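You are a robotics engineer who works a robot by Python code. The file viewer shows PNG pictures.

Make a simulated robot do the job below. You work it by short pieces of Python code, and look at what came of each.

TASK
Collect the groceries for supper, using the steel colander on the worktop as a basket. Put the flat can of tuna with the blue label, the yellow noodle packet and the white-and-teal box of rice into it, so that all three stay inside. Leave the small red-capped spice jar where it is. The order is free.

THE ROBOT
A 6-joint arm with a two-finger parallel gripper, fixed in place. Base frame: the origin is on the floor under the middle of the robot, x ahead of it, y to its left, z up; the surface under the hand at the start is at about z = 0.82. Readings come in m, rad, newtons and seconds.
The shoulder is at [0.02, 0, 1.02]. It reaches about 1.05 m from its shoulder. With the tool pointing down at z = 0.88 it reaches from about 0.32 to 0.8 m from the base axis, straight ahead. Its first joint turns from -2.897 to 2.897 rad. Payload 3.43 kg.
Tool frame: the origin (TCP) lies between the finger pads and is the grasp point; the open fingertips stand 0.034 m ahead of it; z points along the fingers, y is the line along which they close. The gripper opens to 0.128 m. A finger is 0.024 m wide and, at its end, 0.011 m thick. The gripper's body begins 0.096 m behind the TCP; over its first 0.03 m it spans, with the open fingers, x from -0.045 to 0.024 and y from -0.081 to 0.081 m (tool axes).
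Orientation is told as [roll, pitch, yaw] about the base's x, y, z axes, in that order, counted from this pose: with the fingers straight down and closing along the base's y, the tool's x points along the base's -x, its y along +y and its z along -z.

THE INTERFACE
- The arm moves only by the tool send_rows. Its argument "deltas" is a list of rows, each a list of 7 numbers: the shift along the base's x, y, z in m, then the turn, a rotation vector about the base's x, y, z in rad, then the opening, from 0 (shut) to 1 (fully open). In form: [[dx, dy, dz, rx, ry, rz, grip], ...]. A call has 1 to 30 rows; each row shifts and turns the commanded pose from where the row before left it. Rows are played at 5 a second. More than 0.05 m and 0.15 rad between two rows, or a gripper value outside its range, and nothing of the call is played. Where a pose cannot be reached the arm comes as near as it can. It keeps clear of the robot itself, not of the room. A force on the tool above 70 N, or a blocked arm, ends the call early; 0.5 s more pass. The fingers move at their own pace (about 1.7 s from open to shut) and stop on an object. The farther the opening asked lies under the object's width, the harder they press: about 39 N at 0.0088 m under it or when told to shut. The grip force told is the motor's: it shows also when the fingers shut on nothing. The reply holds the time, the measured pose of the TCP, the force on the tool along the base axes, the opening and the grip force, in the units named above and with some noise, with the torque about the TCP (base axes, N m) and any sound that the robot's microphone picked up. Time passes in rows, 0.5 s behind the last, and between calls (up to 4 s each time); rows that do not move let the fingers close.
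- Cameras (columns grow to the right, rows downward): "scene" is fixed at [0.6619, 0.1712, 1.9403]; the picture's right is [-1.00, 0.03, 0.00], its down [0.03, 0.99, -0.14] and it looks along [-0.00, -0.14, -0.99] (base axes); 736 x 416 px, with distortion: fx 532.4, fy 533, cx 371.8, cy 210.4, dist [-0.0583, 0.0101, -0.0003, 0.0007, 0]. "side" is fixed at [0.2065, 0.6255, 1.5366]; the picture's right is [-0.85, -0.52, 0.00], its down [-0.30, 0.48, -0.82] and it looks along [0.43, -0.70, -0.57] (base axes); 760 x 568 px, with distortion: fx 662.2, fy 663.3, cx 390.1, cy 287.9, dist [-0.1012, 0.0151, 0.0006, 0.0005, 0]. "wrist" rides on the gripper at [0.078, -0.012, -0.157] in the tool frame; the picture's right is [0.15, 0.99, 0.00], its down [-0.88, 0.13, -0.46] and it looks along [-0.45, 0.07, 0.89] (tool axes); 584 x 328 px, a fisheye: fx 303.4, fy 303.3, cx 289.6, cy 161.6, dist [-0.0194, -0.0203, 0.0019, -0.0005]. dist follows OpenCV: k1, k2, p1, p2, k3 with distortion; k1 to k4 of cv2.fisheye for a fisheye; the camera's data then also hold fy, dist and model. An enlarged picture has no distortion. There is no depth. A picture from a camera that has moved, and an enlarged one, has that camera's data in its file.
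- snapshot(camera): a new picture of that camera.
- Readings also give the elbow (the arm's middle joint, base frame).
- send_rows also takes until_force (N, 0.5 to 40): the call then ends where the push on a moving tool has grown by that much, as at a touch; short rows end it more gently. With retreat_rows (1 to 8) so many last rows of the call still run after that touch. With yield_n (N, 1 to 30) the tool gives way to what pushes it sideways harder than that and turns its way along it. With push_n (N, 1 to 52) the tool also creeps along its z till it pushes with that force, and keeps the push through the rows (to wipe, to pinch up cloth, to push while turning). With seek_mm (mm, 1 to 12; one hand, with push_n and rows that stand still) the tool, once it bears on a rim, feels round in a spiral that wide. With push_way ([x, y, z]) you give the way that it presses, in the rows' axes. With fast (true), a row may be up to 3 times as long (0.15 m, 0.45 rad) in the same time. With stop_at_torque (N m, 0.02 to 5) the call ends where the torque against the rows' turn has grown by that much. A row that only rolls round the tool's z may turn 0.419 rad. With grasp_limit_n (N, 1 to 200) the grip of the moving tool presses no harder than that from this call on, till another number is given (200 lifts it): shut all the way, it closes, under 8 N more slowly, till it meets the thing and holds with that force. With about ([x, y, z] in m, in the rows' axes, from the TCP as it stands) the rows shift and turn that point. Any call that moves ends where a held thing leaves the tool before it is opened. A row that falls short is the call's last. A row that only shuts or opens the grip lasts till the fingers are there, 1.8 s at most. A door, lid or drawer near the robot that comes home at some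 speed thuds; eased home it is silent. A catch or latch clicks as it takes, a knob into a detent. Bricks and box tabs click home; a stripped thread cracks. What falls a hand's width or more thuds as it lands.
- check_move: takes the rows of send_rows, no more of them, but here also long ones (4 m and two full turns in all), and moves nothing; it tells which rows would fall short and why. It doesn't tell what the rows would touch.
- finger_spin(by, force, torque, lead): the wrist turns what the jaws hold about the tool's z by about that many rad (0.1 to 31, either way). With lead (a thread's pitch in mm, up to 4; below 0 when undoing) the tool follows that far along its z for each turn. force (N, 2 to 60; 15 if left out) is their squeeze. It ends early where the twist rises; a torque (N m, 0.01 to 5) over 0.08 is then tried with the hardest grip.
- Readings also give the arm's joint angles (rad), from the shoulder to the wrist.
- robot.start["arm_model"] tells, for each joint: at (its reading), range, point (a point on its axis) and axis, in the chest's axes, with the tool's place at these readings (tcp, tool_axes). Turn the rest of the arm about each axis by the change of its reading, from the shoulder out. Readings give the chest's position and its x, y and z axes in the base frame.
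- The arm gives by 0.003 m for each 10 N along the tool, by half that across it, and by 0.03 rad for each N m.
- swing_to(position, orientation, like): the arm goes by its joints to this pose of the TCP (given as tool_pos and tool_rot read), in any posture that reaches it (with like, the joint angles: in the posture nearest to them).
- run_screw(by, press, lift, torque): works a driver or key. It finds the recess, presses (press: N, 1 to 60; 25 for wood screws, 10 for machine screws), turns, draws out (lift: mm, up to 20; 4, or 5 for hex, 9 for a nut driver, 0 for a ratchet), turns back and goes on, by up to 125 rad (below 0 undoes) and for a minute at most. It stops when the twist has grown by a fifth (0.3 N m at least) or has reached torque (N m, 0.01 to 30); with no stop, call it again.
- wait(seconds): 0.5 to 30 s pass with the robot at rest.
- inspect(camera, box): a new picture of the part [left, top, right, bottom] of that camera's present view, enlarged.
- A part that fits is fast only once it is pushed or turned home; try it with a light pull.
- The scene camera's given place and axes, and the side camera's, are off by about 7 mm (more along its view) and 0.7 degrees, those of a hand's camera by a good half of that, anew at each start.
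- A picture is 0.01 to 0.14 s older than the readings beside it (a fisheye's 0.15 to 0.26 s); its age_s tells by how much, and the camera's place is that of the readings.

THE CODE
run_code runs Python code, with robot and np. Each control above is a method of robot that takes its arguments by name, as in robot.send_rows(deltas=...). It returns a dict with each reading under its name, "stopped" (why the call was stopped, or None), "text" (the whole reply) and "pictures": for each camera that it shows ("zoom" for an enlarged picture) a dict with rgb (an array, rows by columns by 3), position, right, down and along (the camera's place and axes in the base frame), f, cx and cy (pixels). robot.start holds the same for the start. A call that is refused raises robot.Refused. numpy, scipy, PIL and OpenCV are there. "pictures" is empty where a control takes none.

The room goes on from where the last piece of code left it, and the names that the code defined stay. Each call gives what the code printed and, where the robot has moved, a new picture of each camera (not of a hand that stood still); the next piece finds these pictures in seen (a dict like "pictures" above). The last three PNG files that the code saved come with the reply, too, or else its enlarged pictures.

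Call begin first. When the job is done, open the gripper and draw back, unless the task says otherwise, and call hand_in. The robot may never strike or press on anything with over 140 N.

Request:
begin()

```text
The code runs in /workdir/runs/start0.
t: 0.0
tool_pos: [0.4607, -0.0393, 1.2395]
tool_rot: [-0.001, 0.001, 0.001]
ft_force: [0.1, 0.1, -0.6]
wrist_torque: [0.0, -0.01, 0.02]
gripper_width: 0.128
finger_force: 0.1
joint angles: [0.087, 0.014, 0.0, 1.475, 0.0, 1.653, -0.089]
elbow: [0.064, -0.003, 1.4196]
chest position: [0.0012, -0.0006, 1.0183]
chest axes: [[1.0, -0.0002, -0.0002], [0.0002, 1.0, 0.0], [0.0002, 0.0, 1.0]]
at 0 s; pictures: scene, wrist, side
```

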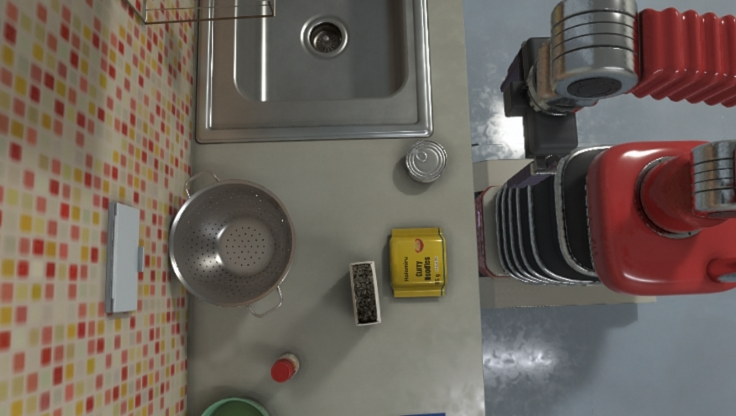

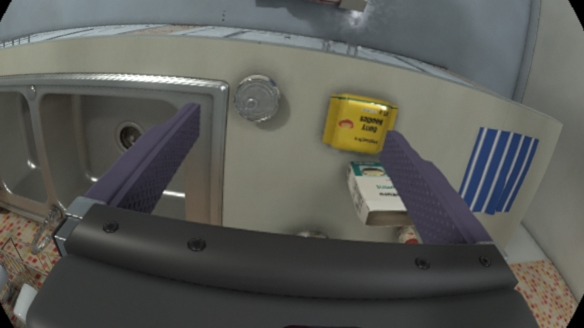

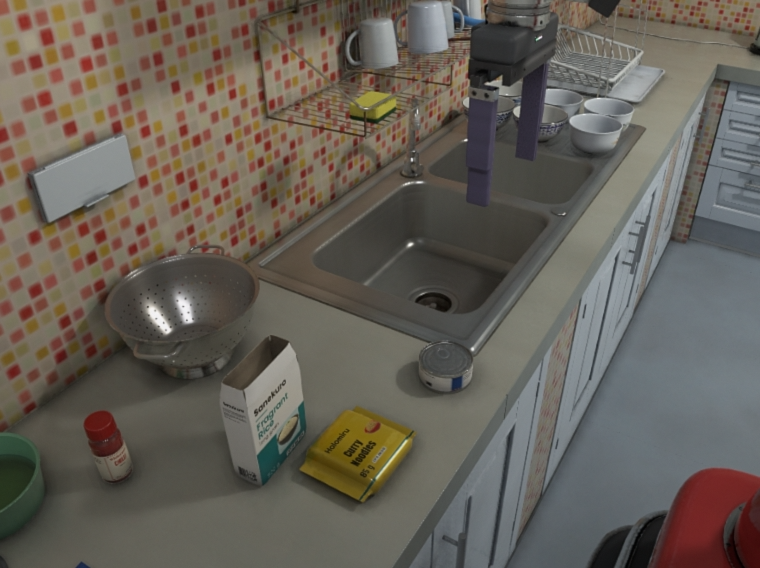

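```python
from PIL import Image
import cv2, json
print({k:(v if k!='pictures' else None) for k,v in robot.start.items()})
for c,p in robot.start['pictures'].items():
    print(c,{k:v for k,v in p.items() if k!='rgb'})
def save(p,name): Image.fromarray(p['rgb']).save(name)
z1=robot.inspect(camera='scene',box=[320,210,470,340]); save(z1['pictures']['zoom'],'a.png')
z2=robot.inspect(camera='side',box=[200,320,430,510]); save(z2['pictures']['zoom'],'b.png')
z3=robot.inspect(camera='scene',box=[150,160,310,330]); save(z3['pictures']['zoom'],'c.png')
for z in (z1,z2,z3): print({k:v for k,v in z['pictures']['zoom'].items() if k!='rgb'}, z['pictures']['zoom']['rgb'].shape)
```

```text
{'stopped': None, 'text': 't: 0.0\ntool_pos: [0.4607, -0.0393, 1.2395]\ntool_rot: [-0.001, 0.001, 0.001]\nft_force: [0.1, 0.1, -0.6]\nwrist_torque: [0.0, -0.01, 0.02]\ngripper_width: 0.128\nfinger_force: 0.1\njoint angles: [0.087, 0.014, 0.0, 1.475, 0.0, 1.653, -0.089]\nelbow: [0.064, -0.003, 1.4196]\nchest position: [0.0012, -0.0006, 1.0183]\nchest axes: [[1.0, -0.0002, -0.0002], [0.0002, 1.0, 0.0], [0.0002, 0.0, 1.0]]', 't': 0.0, 'tool_pos': [0.4607, -0.0393, 1.2395], 'tool_rot': [-0.001, 0.001, 0.001], 'ft_force': [0.1, 0.1, -0.6], 'wrist_torque': [0.0, -0.01, 0.02], 'gripper_width': 0.128, 'finger_force': 0.1, 'joint angles': [0.087, 0.014, 0.0, 1.475, 0.0, 1.653, -0.089], 'elbow': [0.064, -0.003, 1.4196], 'chest position': [0.0012, -0.0006, 1.0183], 'chest axes': [[1.0, -0.0002, -0.0002], [0.0002, 1.0, 0.0], [0.0002, 0.0, 1.0]], 'pictures': None, 'arm_model': {'at': [0.08796, 0.01396, 0.0, 1.47428, -0.00017, 1.65283, -0.08849], 'range': [[-2.86234, 2.86234], [-1.46608, 2.05949], [0.0, 0.0], [0.03491, 2.56563], [-2.86234, 2.86234], [-2.00713, 2.00713], [-3.00197, 3.00197]], 'point': [[0.0198,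 0.0, -0.1735], [0.0198, 0.0, 0.0015], [0.0214, -0.0002, 0.121], [0.0651, -0.004, 0.3993], [0.1894, -0.015, 0.4498], [0.4605, -0.0389, 0.4724], [0.4605, -0.0389, 0.4024]], 'axis': [[0.0002, 0.0, -1.0], [0.0878, 0.9961, 0.0], [0.0, 0.0, 0.0], [0.0878, 0.9961, 0.0], [0.9927, -0.0875, 0.0827], [0.0879, 0.9961, -0.0002], [0.0007, -0.0003, -1.0]], 'slides': [False, False, False, False, False, False, False], 'tcp': [0.4606, -0.039, 0.2214], 'tool_axes': [[-1.0, -0.0005, -0.0007], [-0.0005, 1.0, -0.0003], [0.0007, -0.0003, -1.0]]}}
scene {'position': array([0.6619, 0.1712, 1.9403]), 'right': array([-0.9995,  0.0329,  0.    ]), 'down': array([ 0.0326,  0.9902, -0.1361]), 'along': array([-0.0045, -0.136 , -0.9907]), 'f': 532.4, 'cx': 371.8, 'cy': 210.4, 'fy': 533.0, 'dist': array([-0.0583,  0.0101, -0.0003,  0.0007,  0.    ]), 'model': 'radial', 'age_s': 0.059}
wrist {'position': array([ 0.383 , -0.0517,  1.3948]), 'right': array([-0.147 ,  0.9891,  0.0011]), 'down': array([0.8802, 0.1304, 0.4563]), 'along': array([ 0.4512,  0.068 , -0.8899]), 'f': 303.4, 'cx': 289.6, 'cy': 161.6, 'fy': 303.3, 'dist': array([-0.0194, -0.0203,  0.0019, -0.0005]), 'model': 'fisheye', 'age_s': 0.224}
side {'position': array([0.2065, 0.6255, 1.5366]), 'right': array([-0.853, -0.522,  0.   ]), 'down': array([-0.2963,  0.4842, -0.8233]), 'along': array([ 0.4297, -0.7022, -0.5676]), 'f': 662.2, 'cx': 390.1, 'cy': 287.9, 'fy': 663.3, 'dist': array([-0.1012,  0.0151,  0.0006,  0.0005,  0.    ]), 'model': 'radial', 'age_s': 0.102}
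{'position': array([0.6619, 0.1712, 1.9403]), 'right': array([-0.9995,  0.0329,  0.    ]), 'down': array([ 0.0326,  0.9902, -0.1361]), 'along': array([-0.0045, -0.136 , -0.9907]), 'f': 1695.5, 'cx': 293.6, 'cy': 1.3, 'age_s': 0.059} (416, 736, 3)
{'position': array([0.2065, 0.6255, 1.5366]), 'right': array([-0.853, -0.522,  0.   ]), 'down': array([-0.2963,  0.4842, -0.8233]), 'along': array([ 0.4297, -0.7022, -0.5676]), 'f': 1939.8, 'cx': 605.0, 'cy': -94.1, 'age_s': 0.102} (568, 760, 3)
{'position': array([0.6619, 0.1712, 1.9403]), 'right': array([-0.9995,  0.0329,  0.    ]), 'down': array([ 0.0326,  0.9902, -0.1361]), 'along': array([-0.0045, -0.136 , -0.9907]), 'f': 1287.2, 'cx': 714.7, 'cy': 122.9, 'age_s': 0.059} (416, 736, 3)
at 0 s; pictures: a.png, b.png, c.png
```

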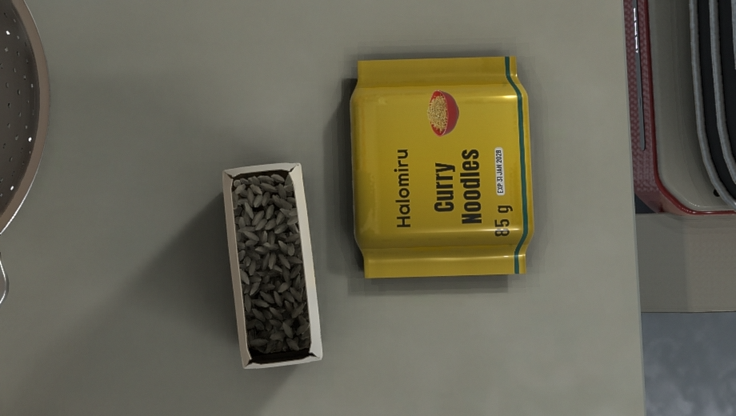

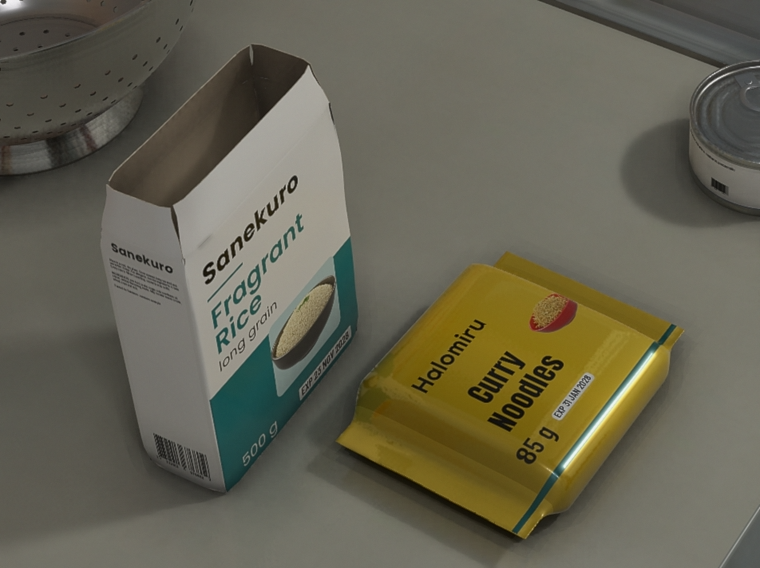

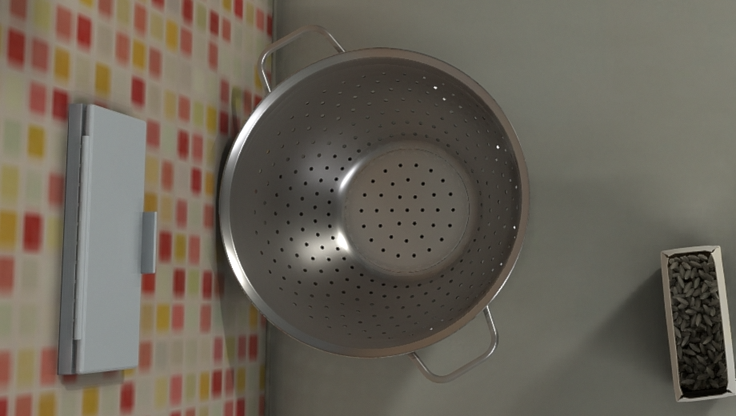

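```python
def ray(p,u,v):
    if 'dist' in p and p.get('model')=='fisheye':
        K=np.array([[p['f'],0,p['cx']],[0,p['fy'],p['cy']],[0,0,1.]])
        xy=cv2.fisheye.undistortPoints(np.array([[[u,v]]],float),K,np.array(p['dist'],float).reshape(4,1))[0,0]
    elif 'dist' in p:
        K=np.array([[p['f'],0,p['cx']],[0,p['fy'],p['cy']],[0,0,1.]])
        xy=cv2.undistortPoints(np.array([[[u,v]]],float),K,np.array(p['dist'],float))[0,0]
    else:
        xy=[(u-p['cx'])/p['f'],(v-p['cy'])/p['f']]
    d=xy[0]*np.array(p['right'])+xy[1]*np.array(p['down'])+np.array(p['along'])
    return np.array(p['position']),d/np.linalg.norm(d)
def onz(p,u,v,z):
    o,d=ray(p,u,v); return o+d*(z-o[2])/d[2]
def tri(*obs):
    A=np.zeros((3,3));b=np.zeros(3);rs=[]
    for p,u,v in obs:
        o,d=ray(p,u,v);M=np.eye(3)-np.outer(d,d);A+=M;b+=M@o;rs.append((M,o))
    X=np.linalg.solve(A,b)
    return X.round(4),[round(float(np.linalg.norm(M@(X-o))),4) for M,o in rs]
def proj(p,X):
    X=np.atleast_2d(X)-p['position']
    c=np.stack([X@p['right'],X@p['down'],X@p['along']],1)
    if 'dist' in p:
        K=np.array([[p['f'],0,p['cx']],[0,p['fy'],p['cy']],[0,0,1.]])
        if p['model']=='fisheye':
            return cv2.fisheye.projectPoints(c.reshape(-1,1,3),np.zeros(3),np.zeros(3),K,np.array(p['dist'],float).reshape(4,1))[0].reshape(-1,2)
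        return cv2.projectPoints(c,np.zeros(3),np.zeros(3),K,np.array(p['dist'],float))[0].reshape(-1,2)
    return np.stack([c[:,0]/c[:,2]*p['f']+p['cx'],c[:,1]/c[:,2]*p['f']+p['cy']],1)
A=z1['pictures']['zoom'];B=z2['pictures']['zoom'];C=z3['pictures']['zoom']
print('rice top corners')
for a,b in [((232,176),(251,44)),((291,171),(309,65)),((310,354),(172,207)),((249,364),(107,184))]:
    print(tri((A,*a),(B,*b)))
print('rice shoulder')
for a,b in [((301,164),(329,103)),((323,359),(183,261)),((243,369),(100,234))]:
    print(tri((A,*a),(B,*b)))
print('rice bottom')
for b in [(226,492),(356,335),(148,457)]: print(onz(B,*b,0.82))
print('noodle')
for a,b in [((358,60),(506,252)),((516,56),(684,328)),((526,273),(525,538)),((365,278),(336,442)),((443,112),(553,312))]:
    print(tri((A,*a),(B,*b)))
z4=robot.inspect(camera='side',box=[90,225,280,390]); save(z4['pictures']['zoom'],'a.png')
z5=robot.inspect(camera='side',box=[395,325,495,405]); save(z5['pictures']['zoom'],'b.png')
z6=robot.inspect(camera='scene',box=[380,125,475,200]); save(z6['pictures']['zoom'],'c.png')
```

```text
rice top corners
(array([0.6928, 0.1362, 0.9992]), [0.0029, 0.0029])
(array([0.6605, 0.135 , 1.0002]), [0.0024, 0.0024])
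(array([0.6526, 0.2335, 0.9994]), [0.0036, 0.0036])
(array([0.6854, 0.2372, 0.9987]), [0.0044, 0.0044])
rice shoulder
(array([0.6549, 0.1306, 0.978 ]), [0.0021, 0.0021])
(array([0.6456, 0.2383, 0.9773]), [0.0031, 0.0031])
(array([0.6897, 0.2418, 0.9726]), [0.0042, 0.0042])
rice bottom
[0.65140125 0.2270537  0.82      ]
[0.65922552 0.12074449 0.82      ]
[0.69509301 0.23062433 0.82      ]
noodle
(array([0.6143, 0.0589, 0.8469]), [0.0029, 0.0029])
(array([0.5122, 0.0601, 0.8507]), [0.003, 0.003])
(array([0.5122, 0.198 , 0.849 ]), [0.0038, 0.0038])
(array([0.6143, 0.1975, 0.8459]), [0.0041, 0.0041])
(array([0.5625, 0.0957, 0.8659]), [0.0029, 0.0029])
at 0 s; pictures: a.png, b.png, c.png
```

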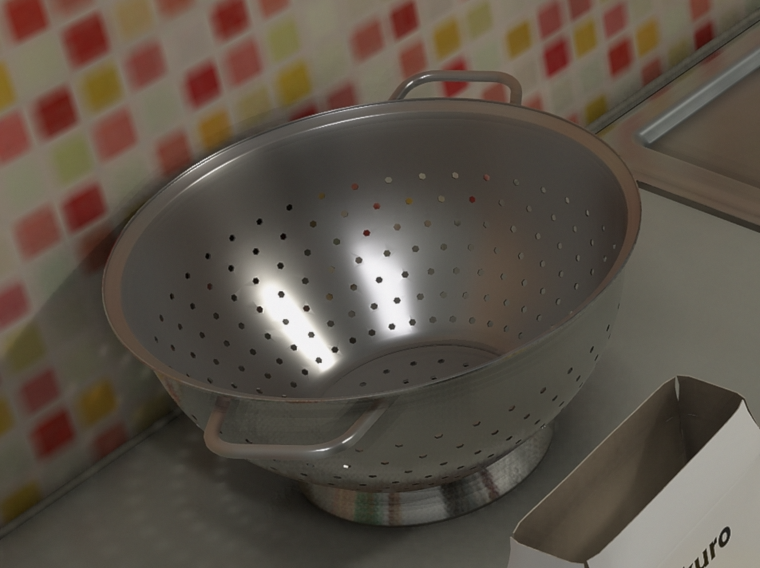

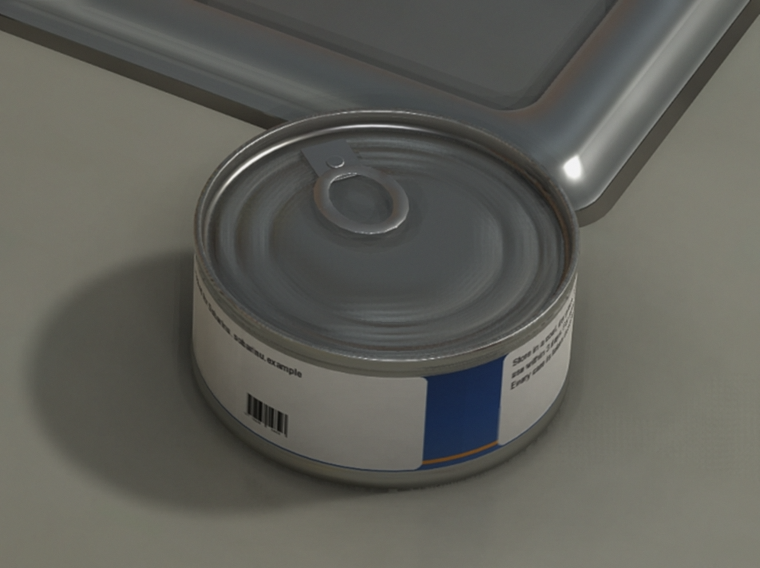

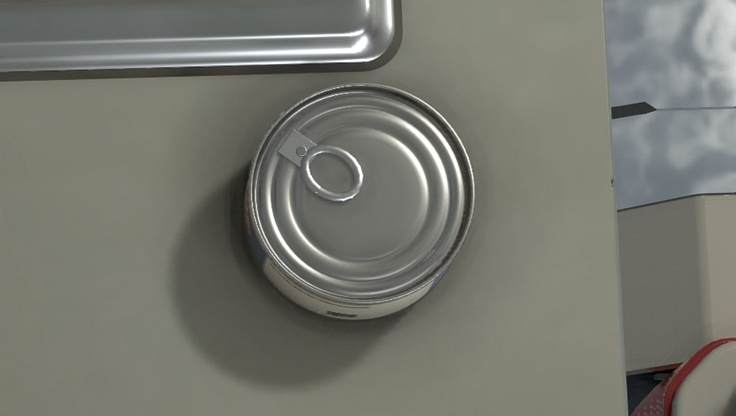

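```python
from scipy.optimize import least_squares
D=z4['pictures']['zoom'];E=z5['pictures']['zoom'];F=z6['pictures']['zoom']
def fitc(obs,x0):
    def res(x):
        return np.array([np.linalg.norm(onz(p,u,v,x[2])[:2]-x[:2])-x[3] for p,pts in obs for u,v in pts])
    r=least_squares(res,x0); return r.x.round(4),np.abs(r.fun).max().round(4)
rimC=[(219,205),(380,47),(529,195),(370,357),(270,92),(485,310),(260,310),(480,90)]
rimD=[(103,290),(640,210),(450,98),(300,402),(200,160),(560,112),(500,362),(160,372)]
print('rim',fitc([(C,rimC),(D,rimD)],[.9,.1,.93,.12]))
print('can',fitc([(F,[(249,195),(475,192),(362,84),(362,304),(282,116),(442,270)]),(E,[(194,230),(580,240),(385,110),(390,365),(260,333),(520,330)])],[.55,-.08,.86,.04]))
print('tab',tri((F,300,151),(E,336,162)))
print('handle', tri((C,440,379),(D,214,446)), tri((C,494,346),(D,345,445)), tri((C,262,60),(D,420,77)),tri((C,318,28),(D,512,78)))
for z in (0.82,0.83,0.84,0.85,0.86):
    print(z,'floor',fitc([(C,[(340,210),(478,210),(407,141),(407,278)])],[.9,.1,z,.05])[0] if 0 else [onz(C,*q,z).round(3) for q in [(345,210),(470,210),(407,147),(407,275),(406,210)]], [onz(D,*q,z).round(3) for q in [(435,346),(335,385),(498,355)]])
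print('foot',[onz(D,*q,0.82).round(3) for q in [(305,497),(400,525),(480,505),(552,440)]])
S=robot.start['pictures']['scene']; SD=robot.start['pictures']['side']
print('wall',[onz(S,*q,0.82).round(3) for q in [(192,150),(186,380)]], [onz(SD,*q,0.82).round(3) for q in [(0,432),(120,350),(240,268)]])
print('jar',tri((S,283,370),(SD,99,422)))
print('socket',tri((S,116,202),(SD,125,136)),tri((S,113,312),(SD,33,175)),tri((S,139,208),(SD,135,178)))
```

```text
rim (array([0.9186, 0.0847, 0.9522, 0.1192]), np.float64(0.0057))
can (array([ 0.5393, -0.0782,  0.8725,  0.0418]), np.float64(0.0026))
tab (array([ 0.5611, -0.0956,  0.87  ]), [0.0028, 0.0028])
handle (array([0.8701, 0.2217, 0.9473]), [0.0028, 0.0028]) (array([0.8267, 0.1961, 0.9482]), [0.0058, 0.0058]) (array([ 1.0071, -0.0284,  0.9501]), [0.0034, 0.0034]) (array([ 0.964 , -0.0514,  0.9513]), [0.0023, 0.0023])
0.82 floor [array([0.981, 0.083, 0.82 ]), array([0.872, 0.087, 0.82 ]), array([0.927, 0.03 , 0.82 ]), array([0.927, 0.141, 0.82 ]), array([0.928, 0.085, 0.82 ])] [array([0.976, 0.017, 0.82 ]), array([0.996, 0.067, 0.82 ]), array([0.943, 0.006, 0.82 ])]
0.83 floor [array([0.978, 0.084, 0.83 ]), array([0.87 , 0.088, 0.83 ]), array([0.925, 0.031, 0.83 ]), array([0.925, 0.142, 0.83 ]), array([0.926, 0.086, 0.83 ])] [array([0.965, 0.026, 0.83 ]), array([0.985, 0.075, 0.83 ]), array([0.932, 0.014, 0.83 ])]
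0.84 floor [array([0.975, 0.085, 0.84 ]), array([0.868, 0.088, 0.84 ]), array([0.922, 0.032, 0.84 ]), array([0.922, 0.142, 0.84 ]), array([0.923, 0.087, 0.84 ])] [array([0.954, 0.034, 0.84 ]), array([0.974, 0.083, 0.84 ]), array([0.922, 0.023, 0.84 ])]
0.85 floor [array([0.972, 0.086, 0.85 ]), array([0.867, 0.089, 0.85 ]), array([0.92 , 0.034, 0.85 ]), array([0.92 , 0.142, 0.85 ]), array([0.921, 0.087, 0.85 ])] [array([0.944, 0.043, 0.85 ]), array([0.963, 0.091, 0.85 ]), array([0.912, 0.032, 0.85 ])]
0.86 floor [array([0.97 , 0.086, 0.86 ]), array([0.865, 0.09 , 0.86 ]), array([0.918, 0.035, 0.86 ]), array([0.918, 0.142, 0.86 ]), array([0.918, 0.088, 0.86 ])] [array([0.933, 0.051, 0.86 ]), array([0.952, 0.098, 0.86 ]), array([0.901, 0.04 , 0.86 ])]
foot [array([0.944, 0.135, 0.82 ]), array([0.89 , 0.126, 0.82 ]), array([0.868, 0.096, 0.82 ]), array([0.872, 0.042, 0.82 ])]
wall [array([ 1.043, -0.128,  0.82 ]), array([1.051, 0.357, 0.82 ])] [array([1.049, 0.367, 0.82 ]), array([1.045, 0.138, 0.82 ]), array([ 1.042, -0.164,  0.82 ])]
jar (array([0.8308, 0.3238, 0.9263]), [0.0023, 0.0023])
socket (array([1.0358, 0.0394, 1.1713]), [0.0017, 0.0017]) (array([1.0345, 0.1992, 1.1728]), [0.0024, 0.0024]) (array([1.0317, 0.0396, 1.1028]), [0.0006, 0.0006])
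at 0 s; pictures: none, as the robot has not moved
```

```python
from scipy.spatial.transform import Rotation as Rot
R0=np.diag([-1.,1,-1])
st={'r':robot.start,'g':1.0}
def Rof(rpy): return Rot.from_euler('xyz',rpy).as_matrix()@R0
def RT(theta=0,yaw=0,roll=0):
    return Rot.from_euler('z',yaw,degrees=True).as_matrix()@Rot.from_euler('y',-theta,degrees=True).as_matrix()@Rot.from_euler('z',roll,degrees=True).as_matrix()@R0
def cur(): return np.array(st['r']['tool_pos']),Rof(st['r']['tool_rot'])
def brief(r):
    print({k:r.get(k) for k in ('t','tool_pos','tool_rot','ft_force','wrist_torque','gripper_width','finger_force','stopped')})
    extra=[l for l in r['text'].split('\n') if not l.startswith(('t:','tool_','ft_force','wrist_t','gripper_w','finger_f','joint a','elbow','chest'))]
    if extra: print('  ',extra)
def mkrows(p0,Ra,p,Rb,g,step=0.025,astep=0.08,ease=True):
    dp=np.array(p)-p0; rv=Rot.from_matrix(Rb@Ra.T).as_rotvec()
    n=max(1,int(np.ceil(max(np.linalg.norm(dp)/step,np.linalg.norm(rv)/astep))))
    w=np.ones(n)
    if ease and n>=3: w=np.r_[0.3,0.7,np.ones(n-2),0.7,0.3]
    w=w/w.sum()
    return [[*map(float,dp*k),*map(float,rv*k),float(g)] for k in w]
def send(rows,quiet=False,**kw):
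    for i in range(0,len(rows),30):
        r=robot.send_rows(deltas=rows[i:i+30],**kw); st['r']=r; st['g']=rows[min(i+29,len(rows)-1)][6]
        if r['stopped']: break
    if not quiet or r['stopped']: brief(r)
    return r
def goto(p=None,R=None,g=None,step=0.025,astep=0.08,quiet=False,**kw):
    p0,Ra=cur()
    return send(mkrows(p0,Ra,p0 if p is None else p,Ra if R is None else R,st['g'] if g is None else g,step,astep),quiet,**kw)
def chk(p,R):
    p0,Ra=cur(); rows=mkrows(p0,Ra,p,R,st['g'],0.05,0.15,False)
    return robot.check_move(deltas=rows)['text']
def snap(c): return list(robot.snapshot(camera=c)['pictures'].values())[0]
def zoom(c,box,name=None):
    p=robot.inspect(camera=c,box=box)['pictures']['zoom']
    if name: save(p,name)
    return p
def hold(t=0.5):
    r=robot.wait(seconds=t); st['r']=r; return r
views=[]
def keep():
    r=hold(0.5); p=snap('wrist'); views.append((cur(),p)); return p
for p,R in [([0.66,0.15,1.15],RT(0)),([0.75,0.085,1.12],RT(20)),([0.92,0.085,0.94],RT(35)),([0.92,0.085,1.08],RT(45)),([0.98,0.085,0.92],RT(55)),([0.86,0.085,0.9],RT(15)),([0.54,-0.08,0.85],RT(60)),([0.54,-0.08,0.85],RT(50))]:
    print(p,chk(p,R))
goto([0.68,0.15,1.16],RT(0))
W1=keep()
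```

```text
[0.66, 0.15, 1.15] every row is in reach
[0.75, 0.085, 1.12] every row is in reach
[0.92, 0.085, 0.94] every row is in reach
[0.92, 0.085, 1.08] every row is in reach
[0.98, 0.085, 0.92] every row is in reach
[0.86, 0.085, 0.9] every row is in reach
[0.54, -0.08, 0.85] would fall short: row 6, 7 (row 6: the arm can't take that pose from this posture; short by 0.02 m and 0.052 rad; another posture of the arm reaches the last pose)
[0.54, -0.08, 0.85] every row is in reach
{'t': 3.5, 'tool_pos': [0.6801, 0.151, 1.1573], 'tool_rot': [-0.003, 0.001, 0.001], 'ft_force': [0.1, -0.5, 0.3], 'wrist_torque': [0.02, 0.04, -0.02], 'gripper_width': 0.128, 'finger_force': 0.0, 'stopped': None}
   ["joints allow a turn about the tool's z of: [2.793, -3.142]"]
at 4 s; pictures: scene, wrist, side
```

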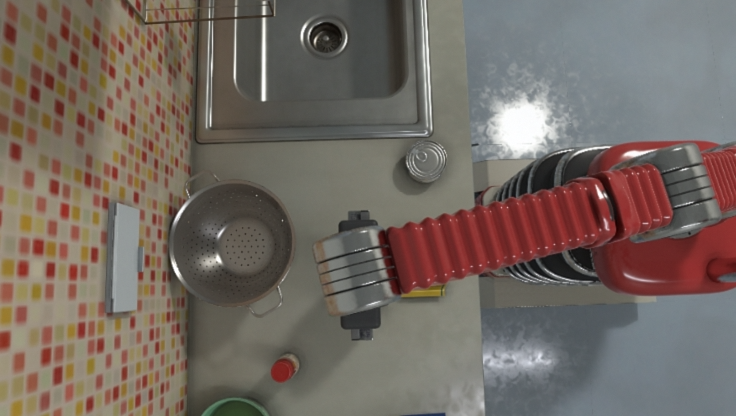

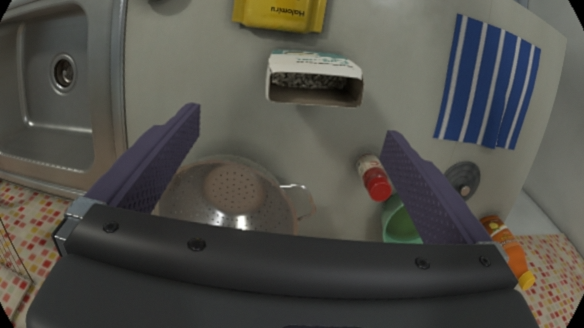

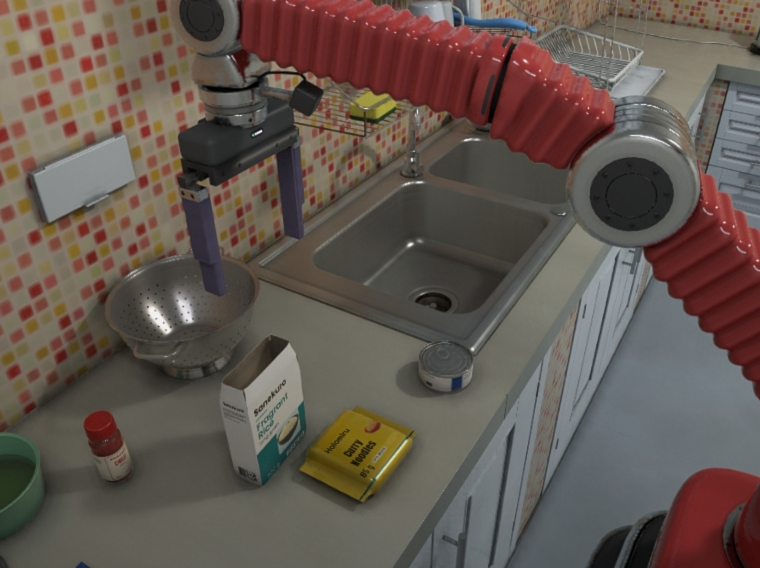

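```python
Z1=zoom('wrist',[220,0,400,120],'a.png'); P1=cur()
H1=zoom('side',[150,40,360,310],'b.png')
goto([0.84,0.085,1.10],RT(20))
W2=keep(); P2=cur()
Z2=zoom('wrist',[160,40,440,230],'c.png')
```

```text
{'t': 7.2, 'tool_pos': [0.8404, 0.085, 1.1032], 'tool_rot': [-0.002, -0.352, 0.005], 'ft_force': [-0.8, -0.2, 0.0], 'wrist_torque': [0.0, 0.0, 0.03], 'gripper_width': 0.128, 'finger_force': 0.1, 'stopped': None}
   ["joints allow a turn about the tool's z of: [2.793, -2.967]"]
at 8 s; pictures: scene, wrist, side, a.png, b.png, c.png
```

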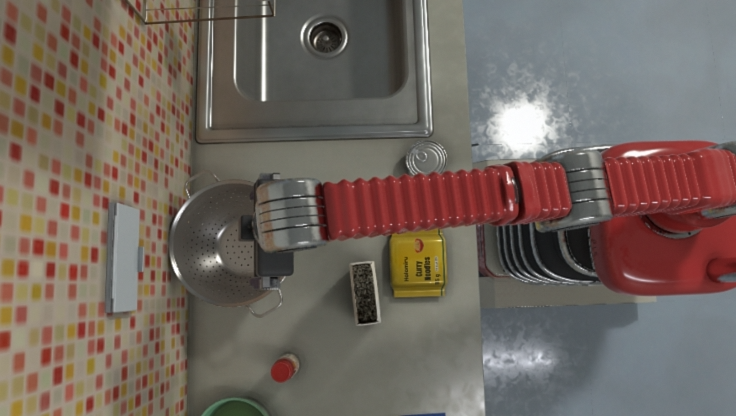

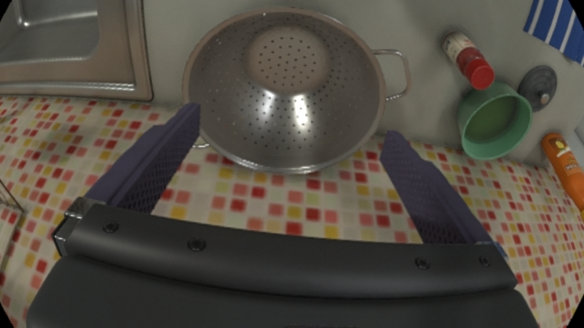

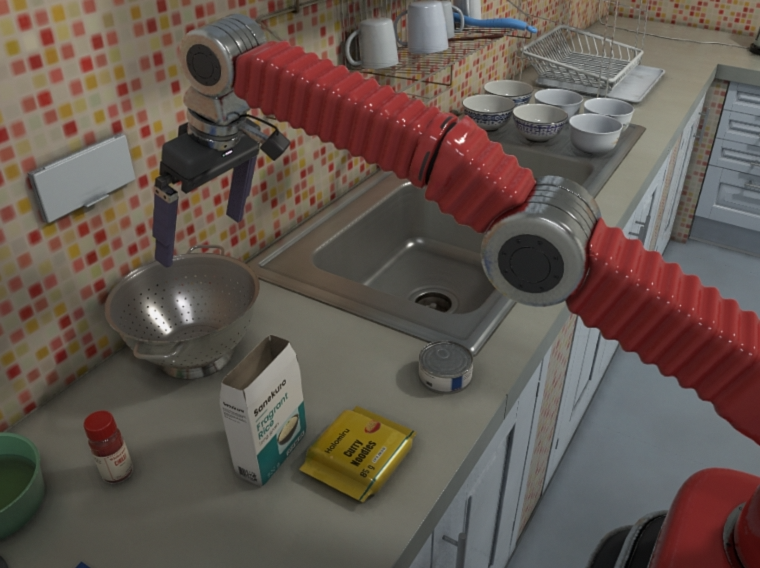

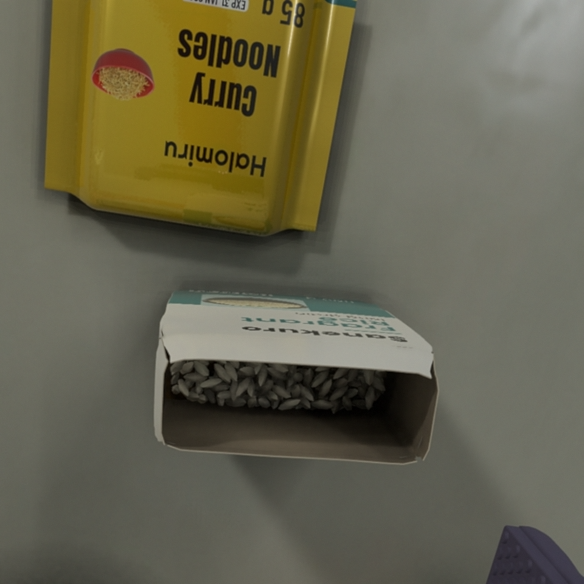

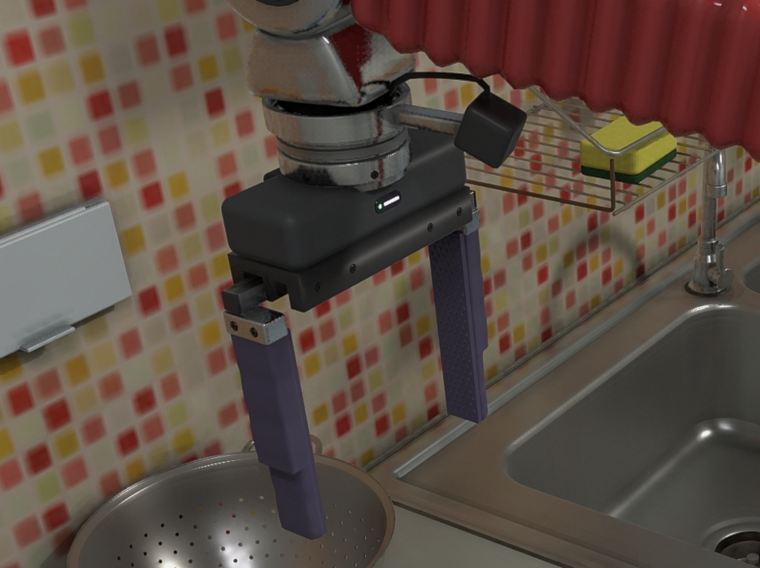

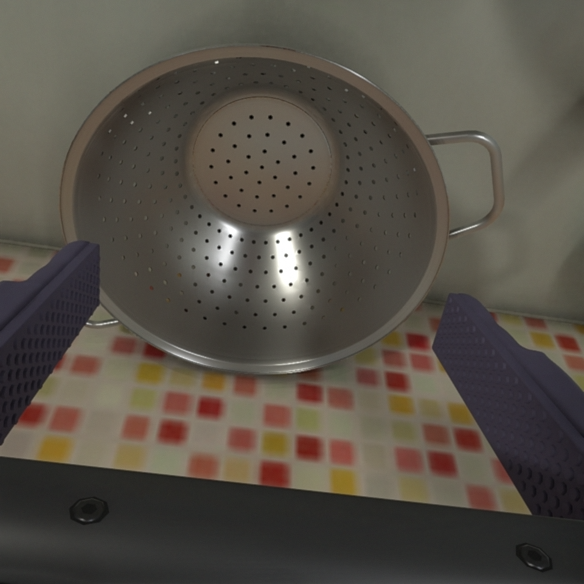

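```python
goto([0.90,0.085,1.08],RT(30))
W3=keep(); P3=cur()
Z3=zoom('wrist',[170,0,400,170],'a.png')
goto([0.78,0.0,1.09],RT(20,yaw=20))
W4=keep(); P4=cur()
Z4=zoom('wrist',[180,0,420,220],'b.png')
Z2b=Z2
print({k:v for k,v in Z2.items() if k!='rgb'}); print({k:v for k,v in Z3.items() if k!='rgb'}); print({k:v for k,v in Z4.items() if k!='rgb'})
```

```text
{'t': 8.7, 'tool_pos': [0.8782, 0.0844, 1.0865], 'tool_rot': [0.0, -0.47, -0.006], 'ft_force': [-0.6, 0.0, 0.3], 'wrist_torque': [-0.01, 0.03, 0.03], 'gripper_width': 0.128, 'finger_force': 0.0, 'stopped': None}
   ['out of reach, approached as far as the arm can: row 4 (row 4: the arm is stretched; short by 0.016 m and 0.035 rad)', "joints allow a turn about the tool's z of: [2.793, -3.142]"]
{'t': 11.2, 'tool_pos': [0.7796, 0.0011, 1.0892], 'tool_rot': [0.005, -0.347, 0.35], 'ft_force': [-0.8, 0.4, -0.3], 'wrist_torque': [-0.02, -0.02, 0.01], 'gripper_width': 0.128, 'finger_force': 0.0, 'stopped': None}
   ["joints allow a turn about the tool's z of: [3.316, -2.443]"]
{'position': array([0.712 , 0.0724, 1.2231]), 'right': array([-0.14  ,  0.9887, -0.0527]), 'down': array([0.6682, 0.1336, 0.7318]), 'along': array([ 0.7307,  0.0673, -0.6794]), 'f': 543.5, 'cx': 265.9, 'cy': 351.5, 'age_s': 0.207}
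{'position': array([0.7374, 0.0744, 1.1906]), 'right': array([-0.1243,  0.99  , -0.0659]), 'down': array([0.5783, 0.1263, 0.806 ]), 'along': array([ 0.8063,  0.0621, -0.5883]), 'f': 646.5, 'cx': 305.1, 'cy': 488.7, 'age_s': 0.221}
{'position': array([ 0.6662, -0.0549,  1.2113]), 'right': array([-0.4678,  0.8826, -0.0454]), 'down': array([0.5888, 0.3496, 0.7289]), 'along': array([ 0.6592,  0.3142, -0.6832]), 'f': 614.5, 'cx': 262.5, 'cy': 426.5, 'age_s': 0.2}
at 12 s; pictures: scene, wrist, side, a.png, b.png
```

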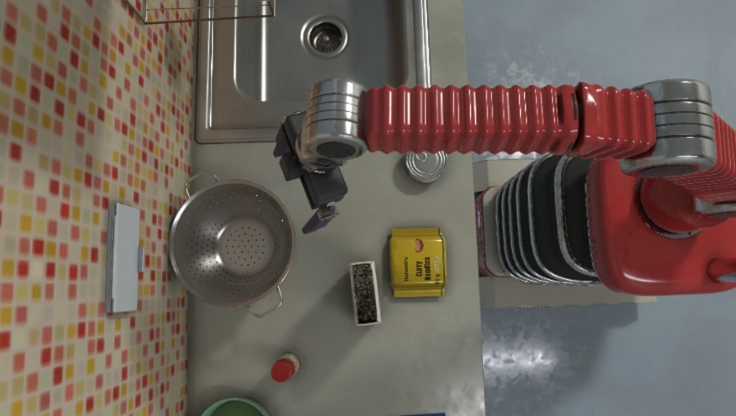

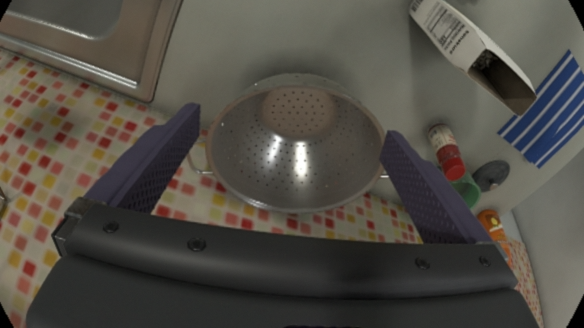

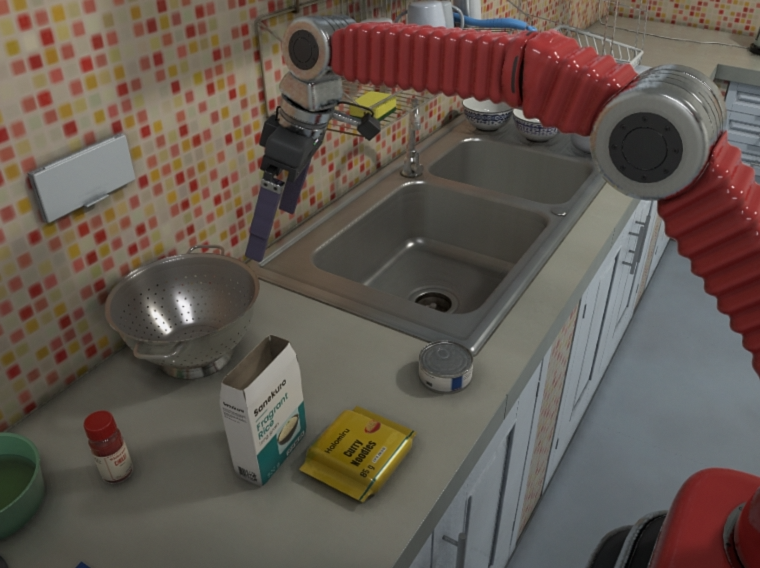

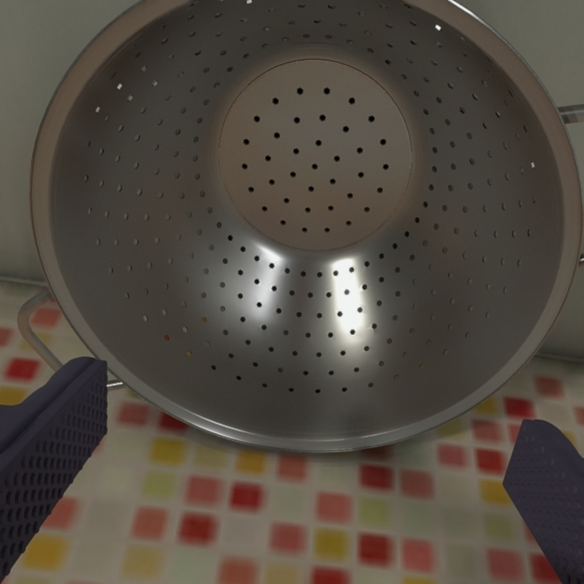

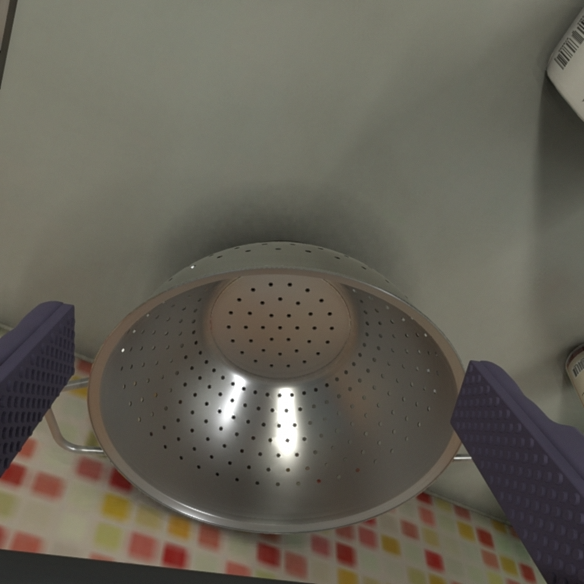

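```python
print('centre',tri((Z2,262,165),(Z3,315,166),(Z4,279,328),(C,406,210)), tri((Z3,315,166),(Z4,279,328)),tri((Z3,315,166),(C,406,210)))
rim2=[(61,205),(250,44),(450,210),(260,374),(110,93),(400,103),(400,322),(120,322)]
rim3=[(31,200),(582,205),(310,452),(100,8),(500,35),(150,405),(480,402)]
rim4=[(88,395),(280,268),(280,532),(130,313),(420,310),(150,497),(410,500)]
print('rim',fitc([(Z2,rim2),(Z3,rim3),(Z4,rim4)],[.9,.1,.93,.12]))
print('rim+C',fitc([(Z2,rim2),(Z3,rim3),(Z4,rim4),(C,rimC)],[.9,.1,.93,.12]))
fl3=[(220,155),(314,59),(412,155),(315,250),(246,88),(384,88)]
fl4=[(211,325),(350,325),(280,377)]
fl2=[(193,160),(262,96),(332,160),(262,226)]
print('floor',fitc([(Z2,fl2),(Z3,fl3),(Z4,fl4),(C,[(346,210),(469,210),(407,148),(407,273)])],[.9,.1,.84,.05]))
print('rice top',[tri((Z1,*w),(A,*a),(B,*b)) for w,a,b in [((163,442),(232,176),(251,44)),((168,362),(291,171),(309,65)),((431,377),(310,354),(172,207)),((418,459),(249,364),(107,184))]])
print('rice level',[ (z,onz(Z1,380,408,z).round(3),onz(Z1,180,398,z).round(3)) for z in (0.84,0.86,0.88,0.90)])
print('noodle',tri((Z1,123,73),(A,443,112),(B,553,312)),tri((Z1,45,188),(A,358,60),(B,506,252)),tri((Z1,316,231),(A,365,278),(B,336,442)))
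print('rice bottom front',onz(Z1,172,291,0.82),onz(Z1,368,296,0.82))
```

```text
centre (array([0.9276, 0.0809, 0.8265]), [0.0026, 0.0015, 0.0033, 0.0048]) (array([0.9255, 0.0788, 0.8324]), [0.0017, 0.0017]) (array([0.9287, 0.0824, 0.8207]), [0.0029, 0.0029])
rim (array([0.922 , 0.0784, 0.9425, 0.1198]), np.float64(0.0037))
rim+C (array([0.9249, 0.0809, 0.9387, 0.1213]), np.float64(0.006))
floor (array([0.9269, 0.0809, 0.8266, 0.0542]), np.float64(0.0048))
rice top [(array([0.6937, 0.1329, 0.9966]), [0.0044, 0.0054, 0.0012]), (array([0.6621, 0.1314, 0.9975]), [0.0045, 0.0051, 0.0011]), (array([0.6545, 0.2298, 0.9941]), [0.0049, 0.0067, 0.0023]), (array([0.6871, 0.2334, 0.9933]), [0.0052, 0.0076, 0.0028])]
rice level [(0.84, array([0.7  , 0.242, 0.84 ]), array([0.711, 0.13 , 0.84 ])), (0.86, array([0.696, 0.238, 0.86 ]), array([0.707, 0.131, 0.86 ])), (0.88, array([0.692, 0.234, 0.88 ]), array([0.702, 0.131, 0.88 ])), (0.9, array([0.688, 0.229, 0.9  ]), array([0.698, 0.131, 0.9  ]))]
noodle (array([0.5638, 0.0917, 0.8624]), [0.0048, 0.0057, 0.0017]) (array([0.6158, 0.0553, 0.8443]), [0.0045, 0.0053, 0.002]) (array([0.616 , 0.1936, 0.8405]), [0.0048, 0.007, 0.0027])
rice bottom front [0.65832412 0.11838725 0.82      ] [0.64507266 0.22589461 0.82      ]
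at 12 s; pictures: none, as the robot has not moved
```

```python
for Z,P in ((Z3,P3),(Z2,P2),(Z4,P4)):
    pts=np.array([[.012,-.064,.034],[-.012,-.064,.034],[.012,.064,.034],[-.012,.064,.034]])
    print(proj(Z,P[0]+pts@P[1].T).round(1).tolist())
pts=np.array([[.012,.075,.034],[-.012,.075,.034],[.012,.064,.034],[.012,-.064,.034],[-.012,-.064,.034],[.012,-.075,.034]])
print(proj(H1,P1[0]+pts@P1[1].T).round(1).tolist())
def crop(p,box,s,name):
    im=Image.fromarray(p['rgb']).crop(box); im=im.resize((im.width*s,im.height*s),Image.BICUBIC); im.save(name)
# floor holes
def holes(p,c,rad):
    g=cv2.cvtColor(p['rgb'],cv2.COLOR_RGB2GRAY).astype(np.float32)
    d=cv2.GaussianBlur(g,(0,0),6)-cv2.GaussianBlur(g,(0,0),1.0)
    m=(d>12).astype(np.uint8); n,l,s,ce=cv2.connectedComponentsWithStats(m)
    return np.array([q for q,a in zip(ce[1:],s[1:]) if 3<=a[4]<80 and np.hypot(*((q-c)/rad))<1])
hs={}
for n,p,c,rad in [('Z2',Z2,(262,163),(60,55)),('Z3',Z3,(315,160),(85,80)),('Z4',Z4,(279,326),(62,48)),('C',C,(407,210),(54,54))]:
    h=holes(p,np.array(c),np.array(rad)); X=np.array([onz(p,*q,0.83) for q in h]); hs[n]=(h,X)
    print(n,len(h),X.mean(0).round(4),np.sort(np.linalg.norm(X-X.mean(0),axis=1)).round(4)[[0,3,10,-5,-1]])
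```

```text
[[100.1, 372.1], [100.0, 444.3], [508.6, 429.0], [488.0, 495.5]]
[[98.1, 255.2], [97.8, 315.5], [440.7, 303.0], [423.1, 358.6]]
[[74.6, 310.4], [73.9, 379.2], [462.2, 365.7], [442.0, 428.9]]
[[311.3, 541.3], [277.9, 527.7], [325.9, 531.0], [475.0, 426.1], [443.5, 415.6], [486.3, 418.2]]
Z2 37 [0.9259 0.0783 0.83  ] [0.0002 0.0133 0.0264 0.0398 0.04  ]
Z3 37 [0.9251 0.0792 0.83  ] [0.     0.0132 0.0264 0.0397 0.0399]
Z4 37 [0.9281 0.0792 0.83  ] [0.0001 0.0131 0.0264 0.0399 0.0399]
C 37 [0.9249 0.0857 0.83  ] [0.     0.0132 0.0263 0.0396 0.0398]
at 12 s; pictures: none, as the robot has not moved
```

```python
cams={'A':('scene',A,None),'C':('scene',C,None),'F':('scene',F,None),'S':('scene',S,None),'B':('side',B,None),'D':('side',D,None),'E':('side',E,None),'H1':('side',H1,None),'SD':('side',SD,None),
      'Z1':('wrist',Z1,P1),'Z2':('wrist',Z2,P2),'Z3':('wrist',Z3,P3),'Z4':('wrist',Z4,P4)}
def corr(kind,p,P,x):
    i={'scene':0,'side':1,'wrist':2}[kind]; t=x[6*i:6*i+3]; rv=x[6*i+3:6*i+6]
    if kind=='wrist': t=P[1]@t; rv=P[1]@rv
    M=Rot.from_rotvec(rv).as_matrix(); q=dict(p); q['position']=p['position']+t
    for k in ('right','down','along'): q[k]=M@p[k]
    return q
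tracks=[]
h3,X3=hs['Z3']
for j in range(37):
    tr=[]
    for n,(h,X) in hs.items():
        k=np.argmin(np.linalg.norm((X-X.mean(0))-(X3[j]-X3.mean(0)),axis=1)); tr.append((n,*h[k]))
    if j%3==0: tracks.append(tr)
for w,a,b in [((163,442),(232,176),(251,44)),((168,362),(291,171),(309,65)),((431,377),(310,354),(172,207)),((418,459),(249,364),(107,184)),((123,73),(443,112),(553,312)),((45,188),(358,60),(506,252)),((316,231),(365,278),(336,442))]:
    tracks.append([('Z1',*w),('A',*a),('B',*b)])
for a,b in [((516,56),(684,328)),((526,273),(525,538))]: tracks.append([('A',*a),('B',*b)])
tracks.append([('F',300,151),('E',336,162)])
tracks+= [[('S',116,202),('SD',125,136)],[('S',113,312),('SD',33,175)]]
known=[('Z3',P3,[.012,-.064,.034],(107,360)),('Z3',P3,[-.012,-.064,.034],(107,433)),('Z3',P3,[.012,.064,.034],(523,419)),('Z3',P3,[-.012,.064,.034],(503,484)),
       ('H1',P1,[.012,.075,.034],(312,541)),('H1',P1,[-.012,.075,.034],(281,529)),('H1',P1,[.012,-.064,.034],(478,423)),('H1',P1,[-.012,-.064,.034],(447,413))]
def rays(x): return {n:corr(k,p,P,x) for n,(k,p,P) in cams.items()}
def resid(x):
    c=rays(x); out=[]
    for tr in tracks:
        Am=np.zeros((3,3));b=np.zeros(3);rs=[]
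        for n,u,v in tr:
            o,d=ray(c[n],u,v);M=np.eye(3)-np.outer(d,d);Am+=M;b+=M@o;rs.append((M,o,n))
        X=np.linalg.solve(Am,b)
        for M,o,n in rs: out+=list(M@(X-o)/(0.002 if n in('S','SD') else 0.001))
    for n,P,pt,uv in known:
        o,d=ray(c[n],*uv); X=P[0]+P[1]@np.array(pt); out+=list((np.eye(3)-np.outer(d,d))@(X-o)/0.0015)
    sig=np.r_[[.007]*3,[.012]*3,[.007]*3,[.012]*3,[.004]*3,[.007]*3]
    return np.r_[out,x/sig]
sol=least_squares(resid,np.zeros(18),x_scale=0.01); xc=sol.x
print(xc.reshape(3,6).round(4), np.sqrt(np.mean(sol.fun**2)))
c=rays(xc)
for tr in tracks[10:]: print(tri(*[(c[n],u,v) for n,u,v in tr]))
print('rim',fitc([(c['Z2'],rim2),(c['Z3'],rim3),(c['Z4'],rim4),(c['C'],rimC),(c['D'],rimD)],[.9,.1,.93,.12]))
print('floor',fitc([(c['Z2'],fl2),(c['Z3'],fl3),(c['Z4'],fl4),(c['C'],[(346,210),(469,210),(407,148),(407,273)])],[.9,.1,.84,.05]))
print('can',fitc([(c['F'],[(249,195),(475,192),(362,84),(362,304),(282,116),(442,270)]),(c['E'],[(194,230),(580,240),(385,110),(390,365),(260,333),(520,330)])],[.55,-.08,.86,.04]))
print('rice bottom',tri((c['Z1'],172,291),(c['B'],356,335)),tri((c['Z1'],368,296),(c['B'],226,492)))
```

```text
[[ 0.0057 -0.0067 -0.0091 -0.0049  0.0004  0.0091]
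 [ 0.0018 -0.0052 -0.0011  0.0065 -0.002   0.002 ]
 [-0.0054 -0.0036  0.0027 -0.0054 -0.0005 -0.0069]] 0.2710212352366109
(array([0.9558, 0.0522, 0.8399]), [0.0, 0.0003, 0.0002, 0.0002])
(array([0.9629, 0.0637, 0.8394]), [0.0001, 0.0004, 0.0002, 0.0002])
(array([0.9631, 0.0902, 0.8394]), [0.0001, 0.0002, 0.0001, 0.0])
(array([0.7005, 0.1272, 0.9891]), [0.0003, 0.0001, 0.0003])
(array([0.6688, 0.1254, 0.9896]), [0.0008, 0.001, 0.0004])
(array([0.6601, 0.2245, 0.9887]), [0.0004, 0.0004, 0.0002])
(array([0.6926, 0.2283, 0.9881]), [0.0009, 0.0012, 0.0005])
(array([0.5702, 0.0846, 0.8512]), [0.0003, 0.0003, 0.0004])
(array([0.623 , 0.048 , 0.8321]), [0.0006, 0.0006, 0.0])
(array([0.622 , 0.1882, 0.832 ]), [0.0004, 0.0003, 0.0002])
(array([0.5198, 0.0477, 0.8344]), [0.0, 0.0])
(array([0.5192, 0.1873, 0.8329]), [0.0001, 0.0001])
(array([ 0.5699, -0.1091,  0.8542]), [0.0006, 0.0006])
(array([1.042 , 0.0343, 1.1662]), [0.0001, 0.0001])
(array([1.0391, 0.1943, 1.1686]), [0.0005, 0.0005])
rim (array([0.9267, 0.0778, 0.9437, 0.1193]), np.float64(0.0039))
floor (array([0.9267, 0.0778, 0.8383, 0.0525]), np.float64(0.0011))
can (array([ 0.548 , -0.0916,  0.856 ,  0.0423]), np.float64(0.001))
rice bottom (array([0.6652, 0.1181, 0.8129]), [0.0007, 0.0007]) (array([0.6522, 0.2268, 0.8185]), [0.0027, 0.0027])
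at 12 s; pictures: none, as the robot has not moved
```

```python
CX,CY=0.9267,0.0778
acc=np.zeros((140,140))
from scipy.ndimage import gaussian_filter, maximum_filter
for n in ('Z2','Z3','Z4','C','D'):
    p=c[n]; g=cv2.cvtColor(p['rgb'],cv2.COLOR_RGB2GRAY).astype(np.float32)
    d=cv2.GaussianBlur(g,(0,0),4)-cv2.GaussianBlur(g,(0,0),1.0)
    m=(d>7).astype(np.uint8); _,l,s,ce=cv2.connectedComponentsWithStats(m)
    for q,a in zip(ce[1:],s[1:]):
        if not(3<=a[4]<50) or max(a[2],a[3])>9: continue
        o,dd=ray(p,*q)
        X=o+dd*(0.942-o[2])/dd[2]
        if np.hypot(X[0]-CX,X[1]-CY)>0.108: continue
        t=np.arange((0.95-o[2])/dd[2],(0.825-o[2])/dd[2],0.0005); X=o+t[:,None]*dd
        r=np.hypot(X[:,0]-CX,X[:,1]-CY); i=np.round((X[:,2]-0.82)*1000).astype(int); j=np.round(r*1000).astype(int); ok=(j<140)&(i<140)&(i>=0)
        t_=np.zeros_like(acc); t_[i[ok],j[ok]]=1; acc+=t_
a=gaussian_filter(acc,0.7)-gaussian_filter(acc,4)
pk=np.argwhere((a==maximum_filter(a,7))&(a>0.3*a.max()))
print(sorted([(int(j),int(i),round(a[i,j],1)) for i,j in pk]))
Image.fromarray((np.clip(a/a.max(),0,1)[::-1]*255).astype(np.uint8)).resize((700,700)).save('a.png')
```

```text
[(26, 19, np.float64(20.4)), (39, 19, np.float64(31.5)), (64, 26, np.float64(55.4)), (73, 35, np.float64(58.3)), (82, 43, np.float64(41.2)), (89, 54, np.float64(31.7)), (96, 63, np.float64(27.5)), (101, 75, np.float64(20.3)), (105, 87, np.float64(23.6))]
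at 12 s; pictures: a.png
```

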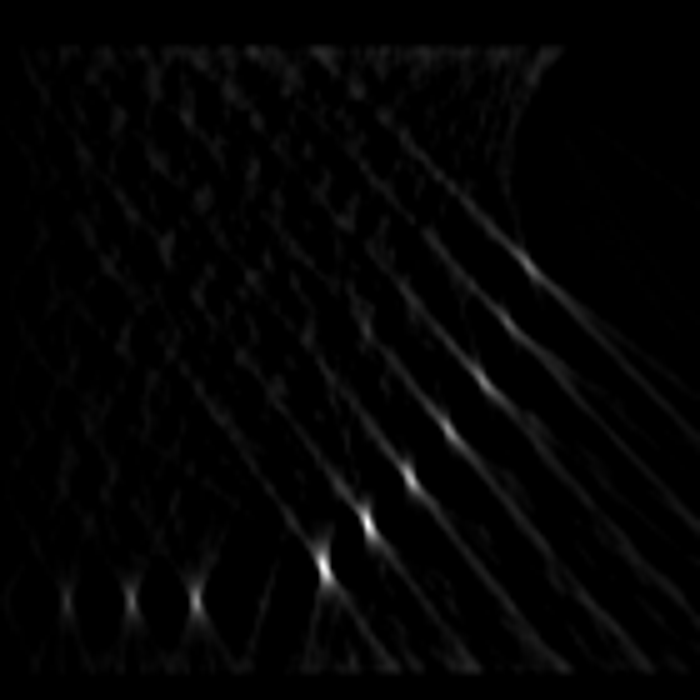

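```python
def cz(kind,box,name=None):
    if kind=='wrist': hold(0.5)
    return corr(kind,zoom(kind,box,name),cur(),xc)
Rn=RT(-15,yaw=-90)
print(Rn.round(3))
Tn=np.array([0.571,0.105,0.859])
print(chk(Tn,Rn))
goto([0.60,0.02,1.09],RT(0,yaw=-45),quiet=True)
goto(Tn-0.20*Rn[:,2],Rn,g=0.95,quiet=True)
goto(Tn-0.09*Rn[:,2],Rn,g=0.95,step=0.015)
N1=cz('wrist',[130,0,450,240],'a.png')
N1s=cz('side',[200,200,480,520],'b.png')
print(proj(N1,np.array([[0.623,0.048,0.833],[0.622,0.188,0.833],[0.5198,0.0477,0.833],[0.5192,0.1873,0.833]])).round())
```

```text
[[-0.     1.    -0.   ]
 [ 0.966  0.     0.259]
 [ 0.259  0.    -0.966]]
every row is in reach
{'t': 21.0, 'tool_pos': [0.5722, 0.0825, 0.9457], 'tool_rot': [0.002, 0.26, -1.574], 'ft_force': [-0.4, 0.0, 0.0], 'wrist_torque': [0.03, 0.03, 0.02], 'gripper_width': 0.1219, 'finger_force': 0.0, 'stopped': None}
   ["joints allow a turn about the tool's z of: [1.571, -4.363]"]
[[358. 388.]
 [397. 164.]
 [203. 368.]
 [226. 136.]]
at 22 s; pictures: scene, wrist, side, a.png, b.png
```

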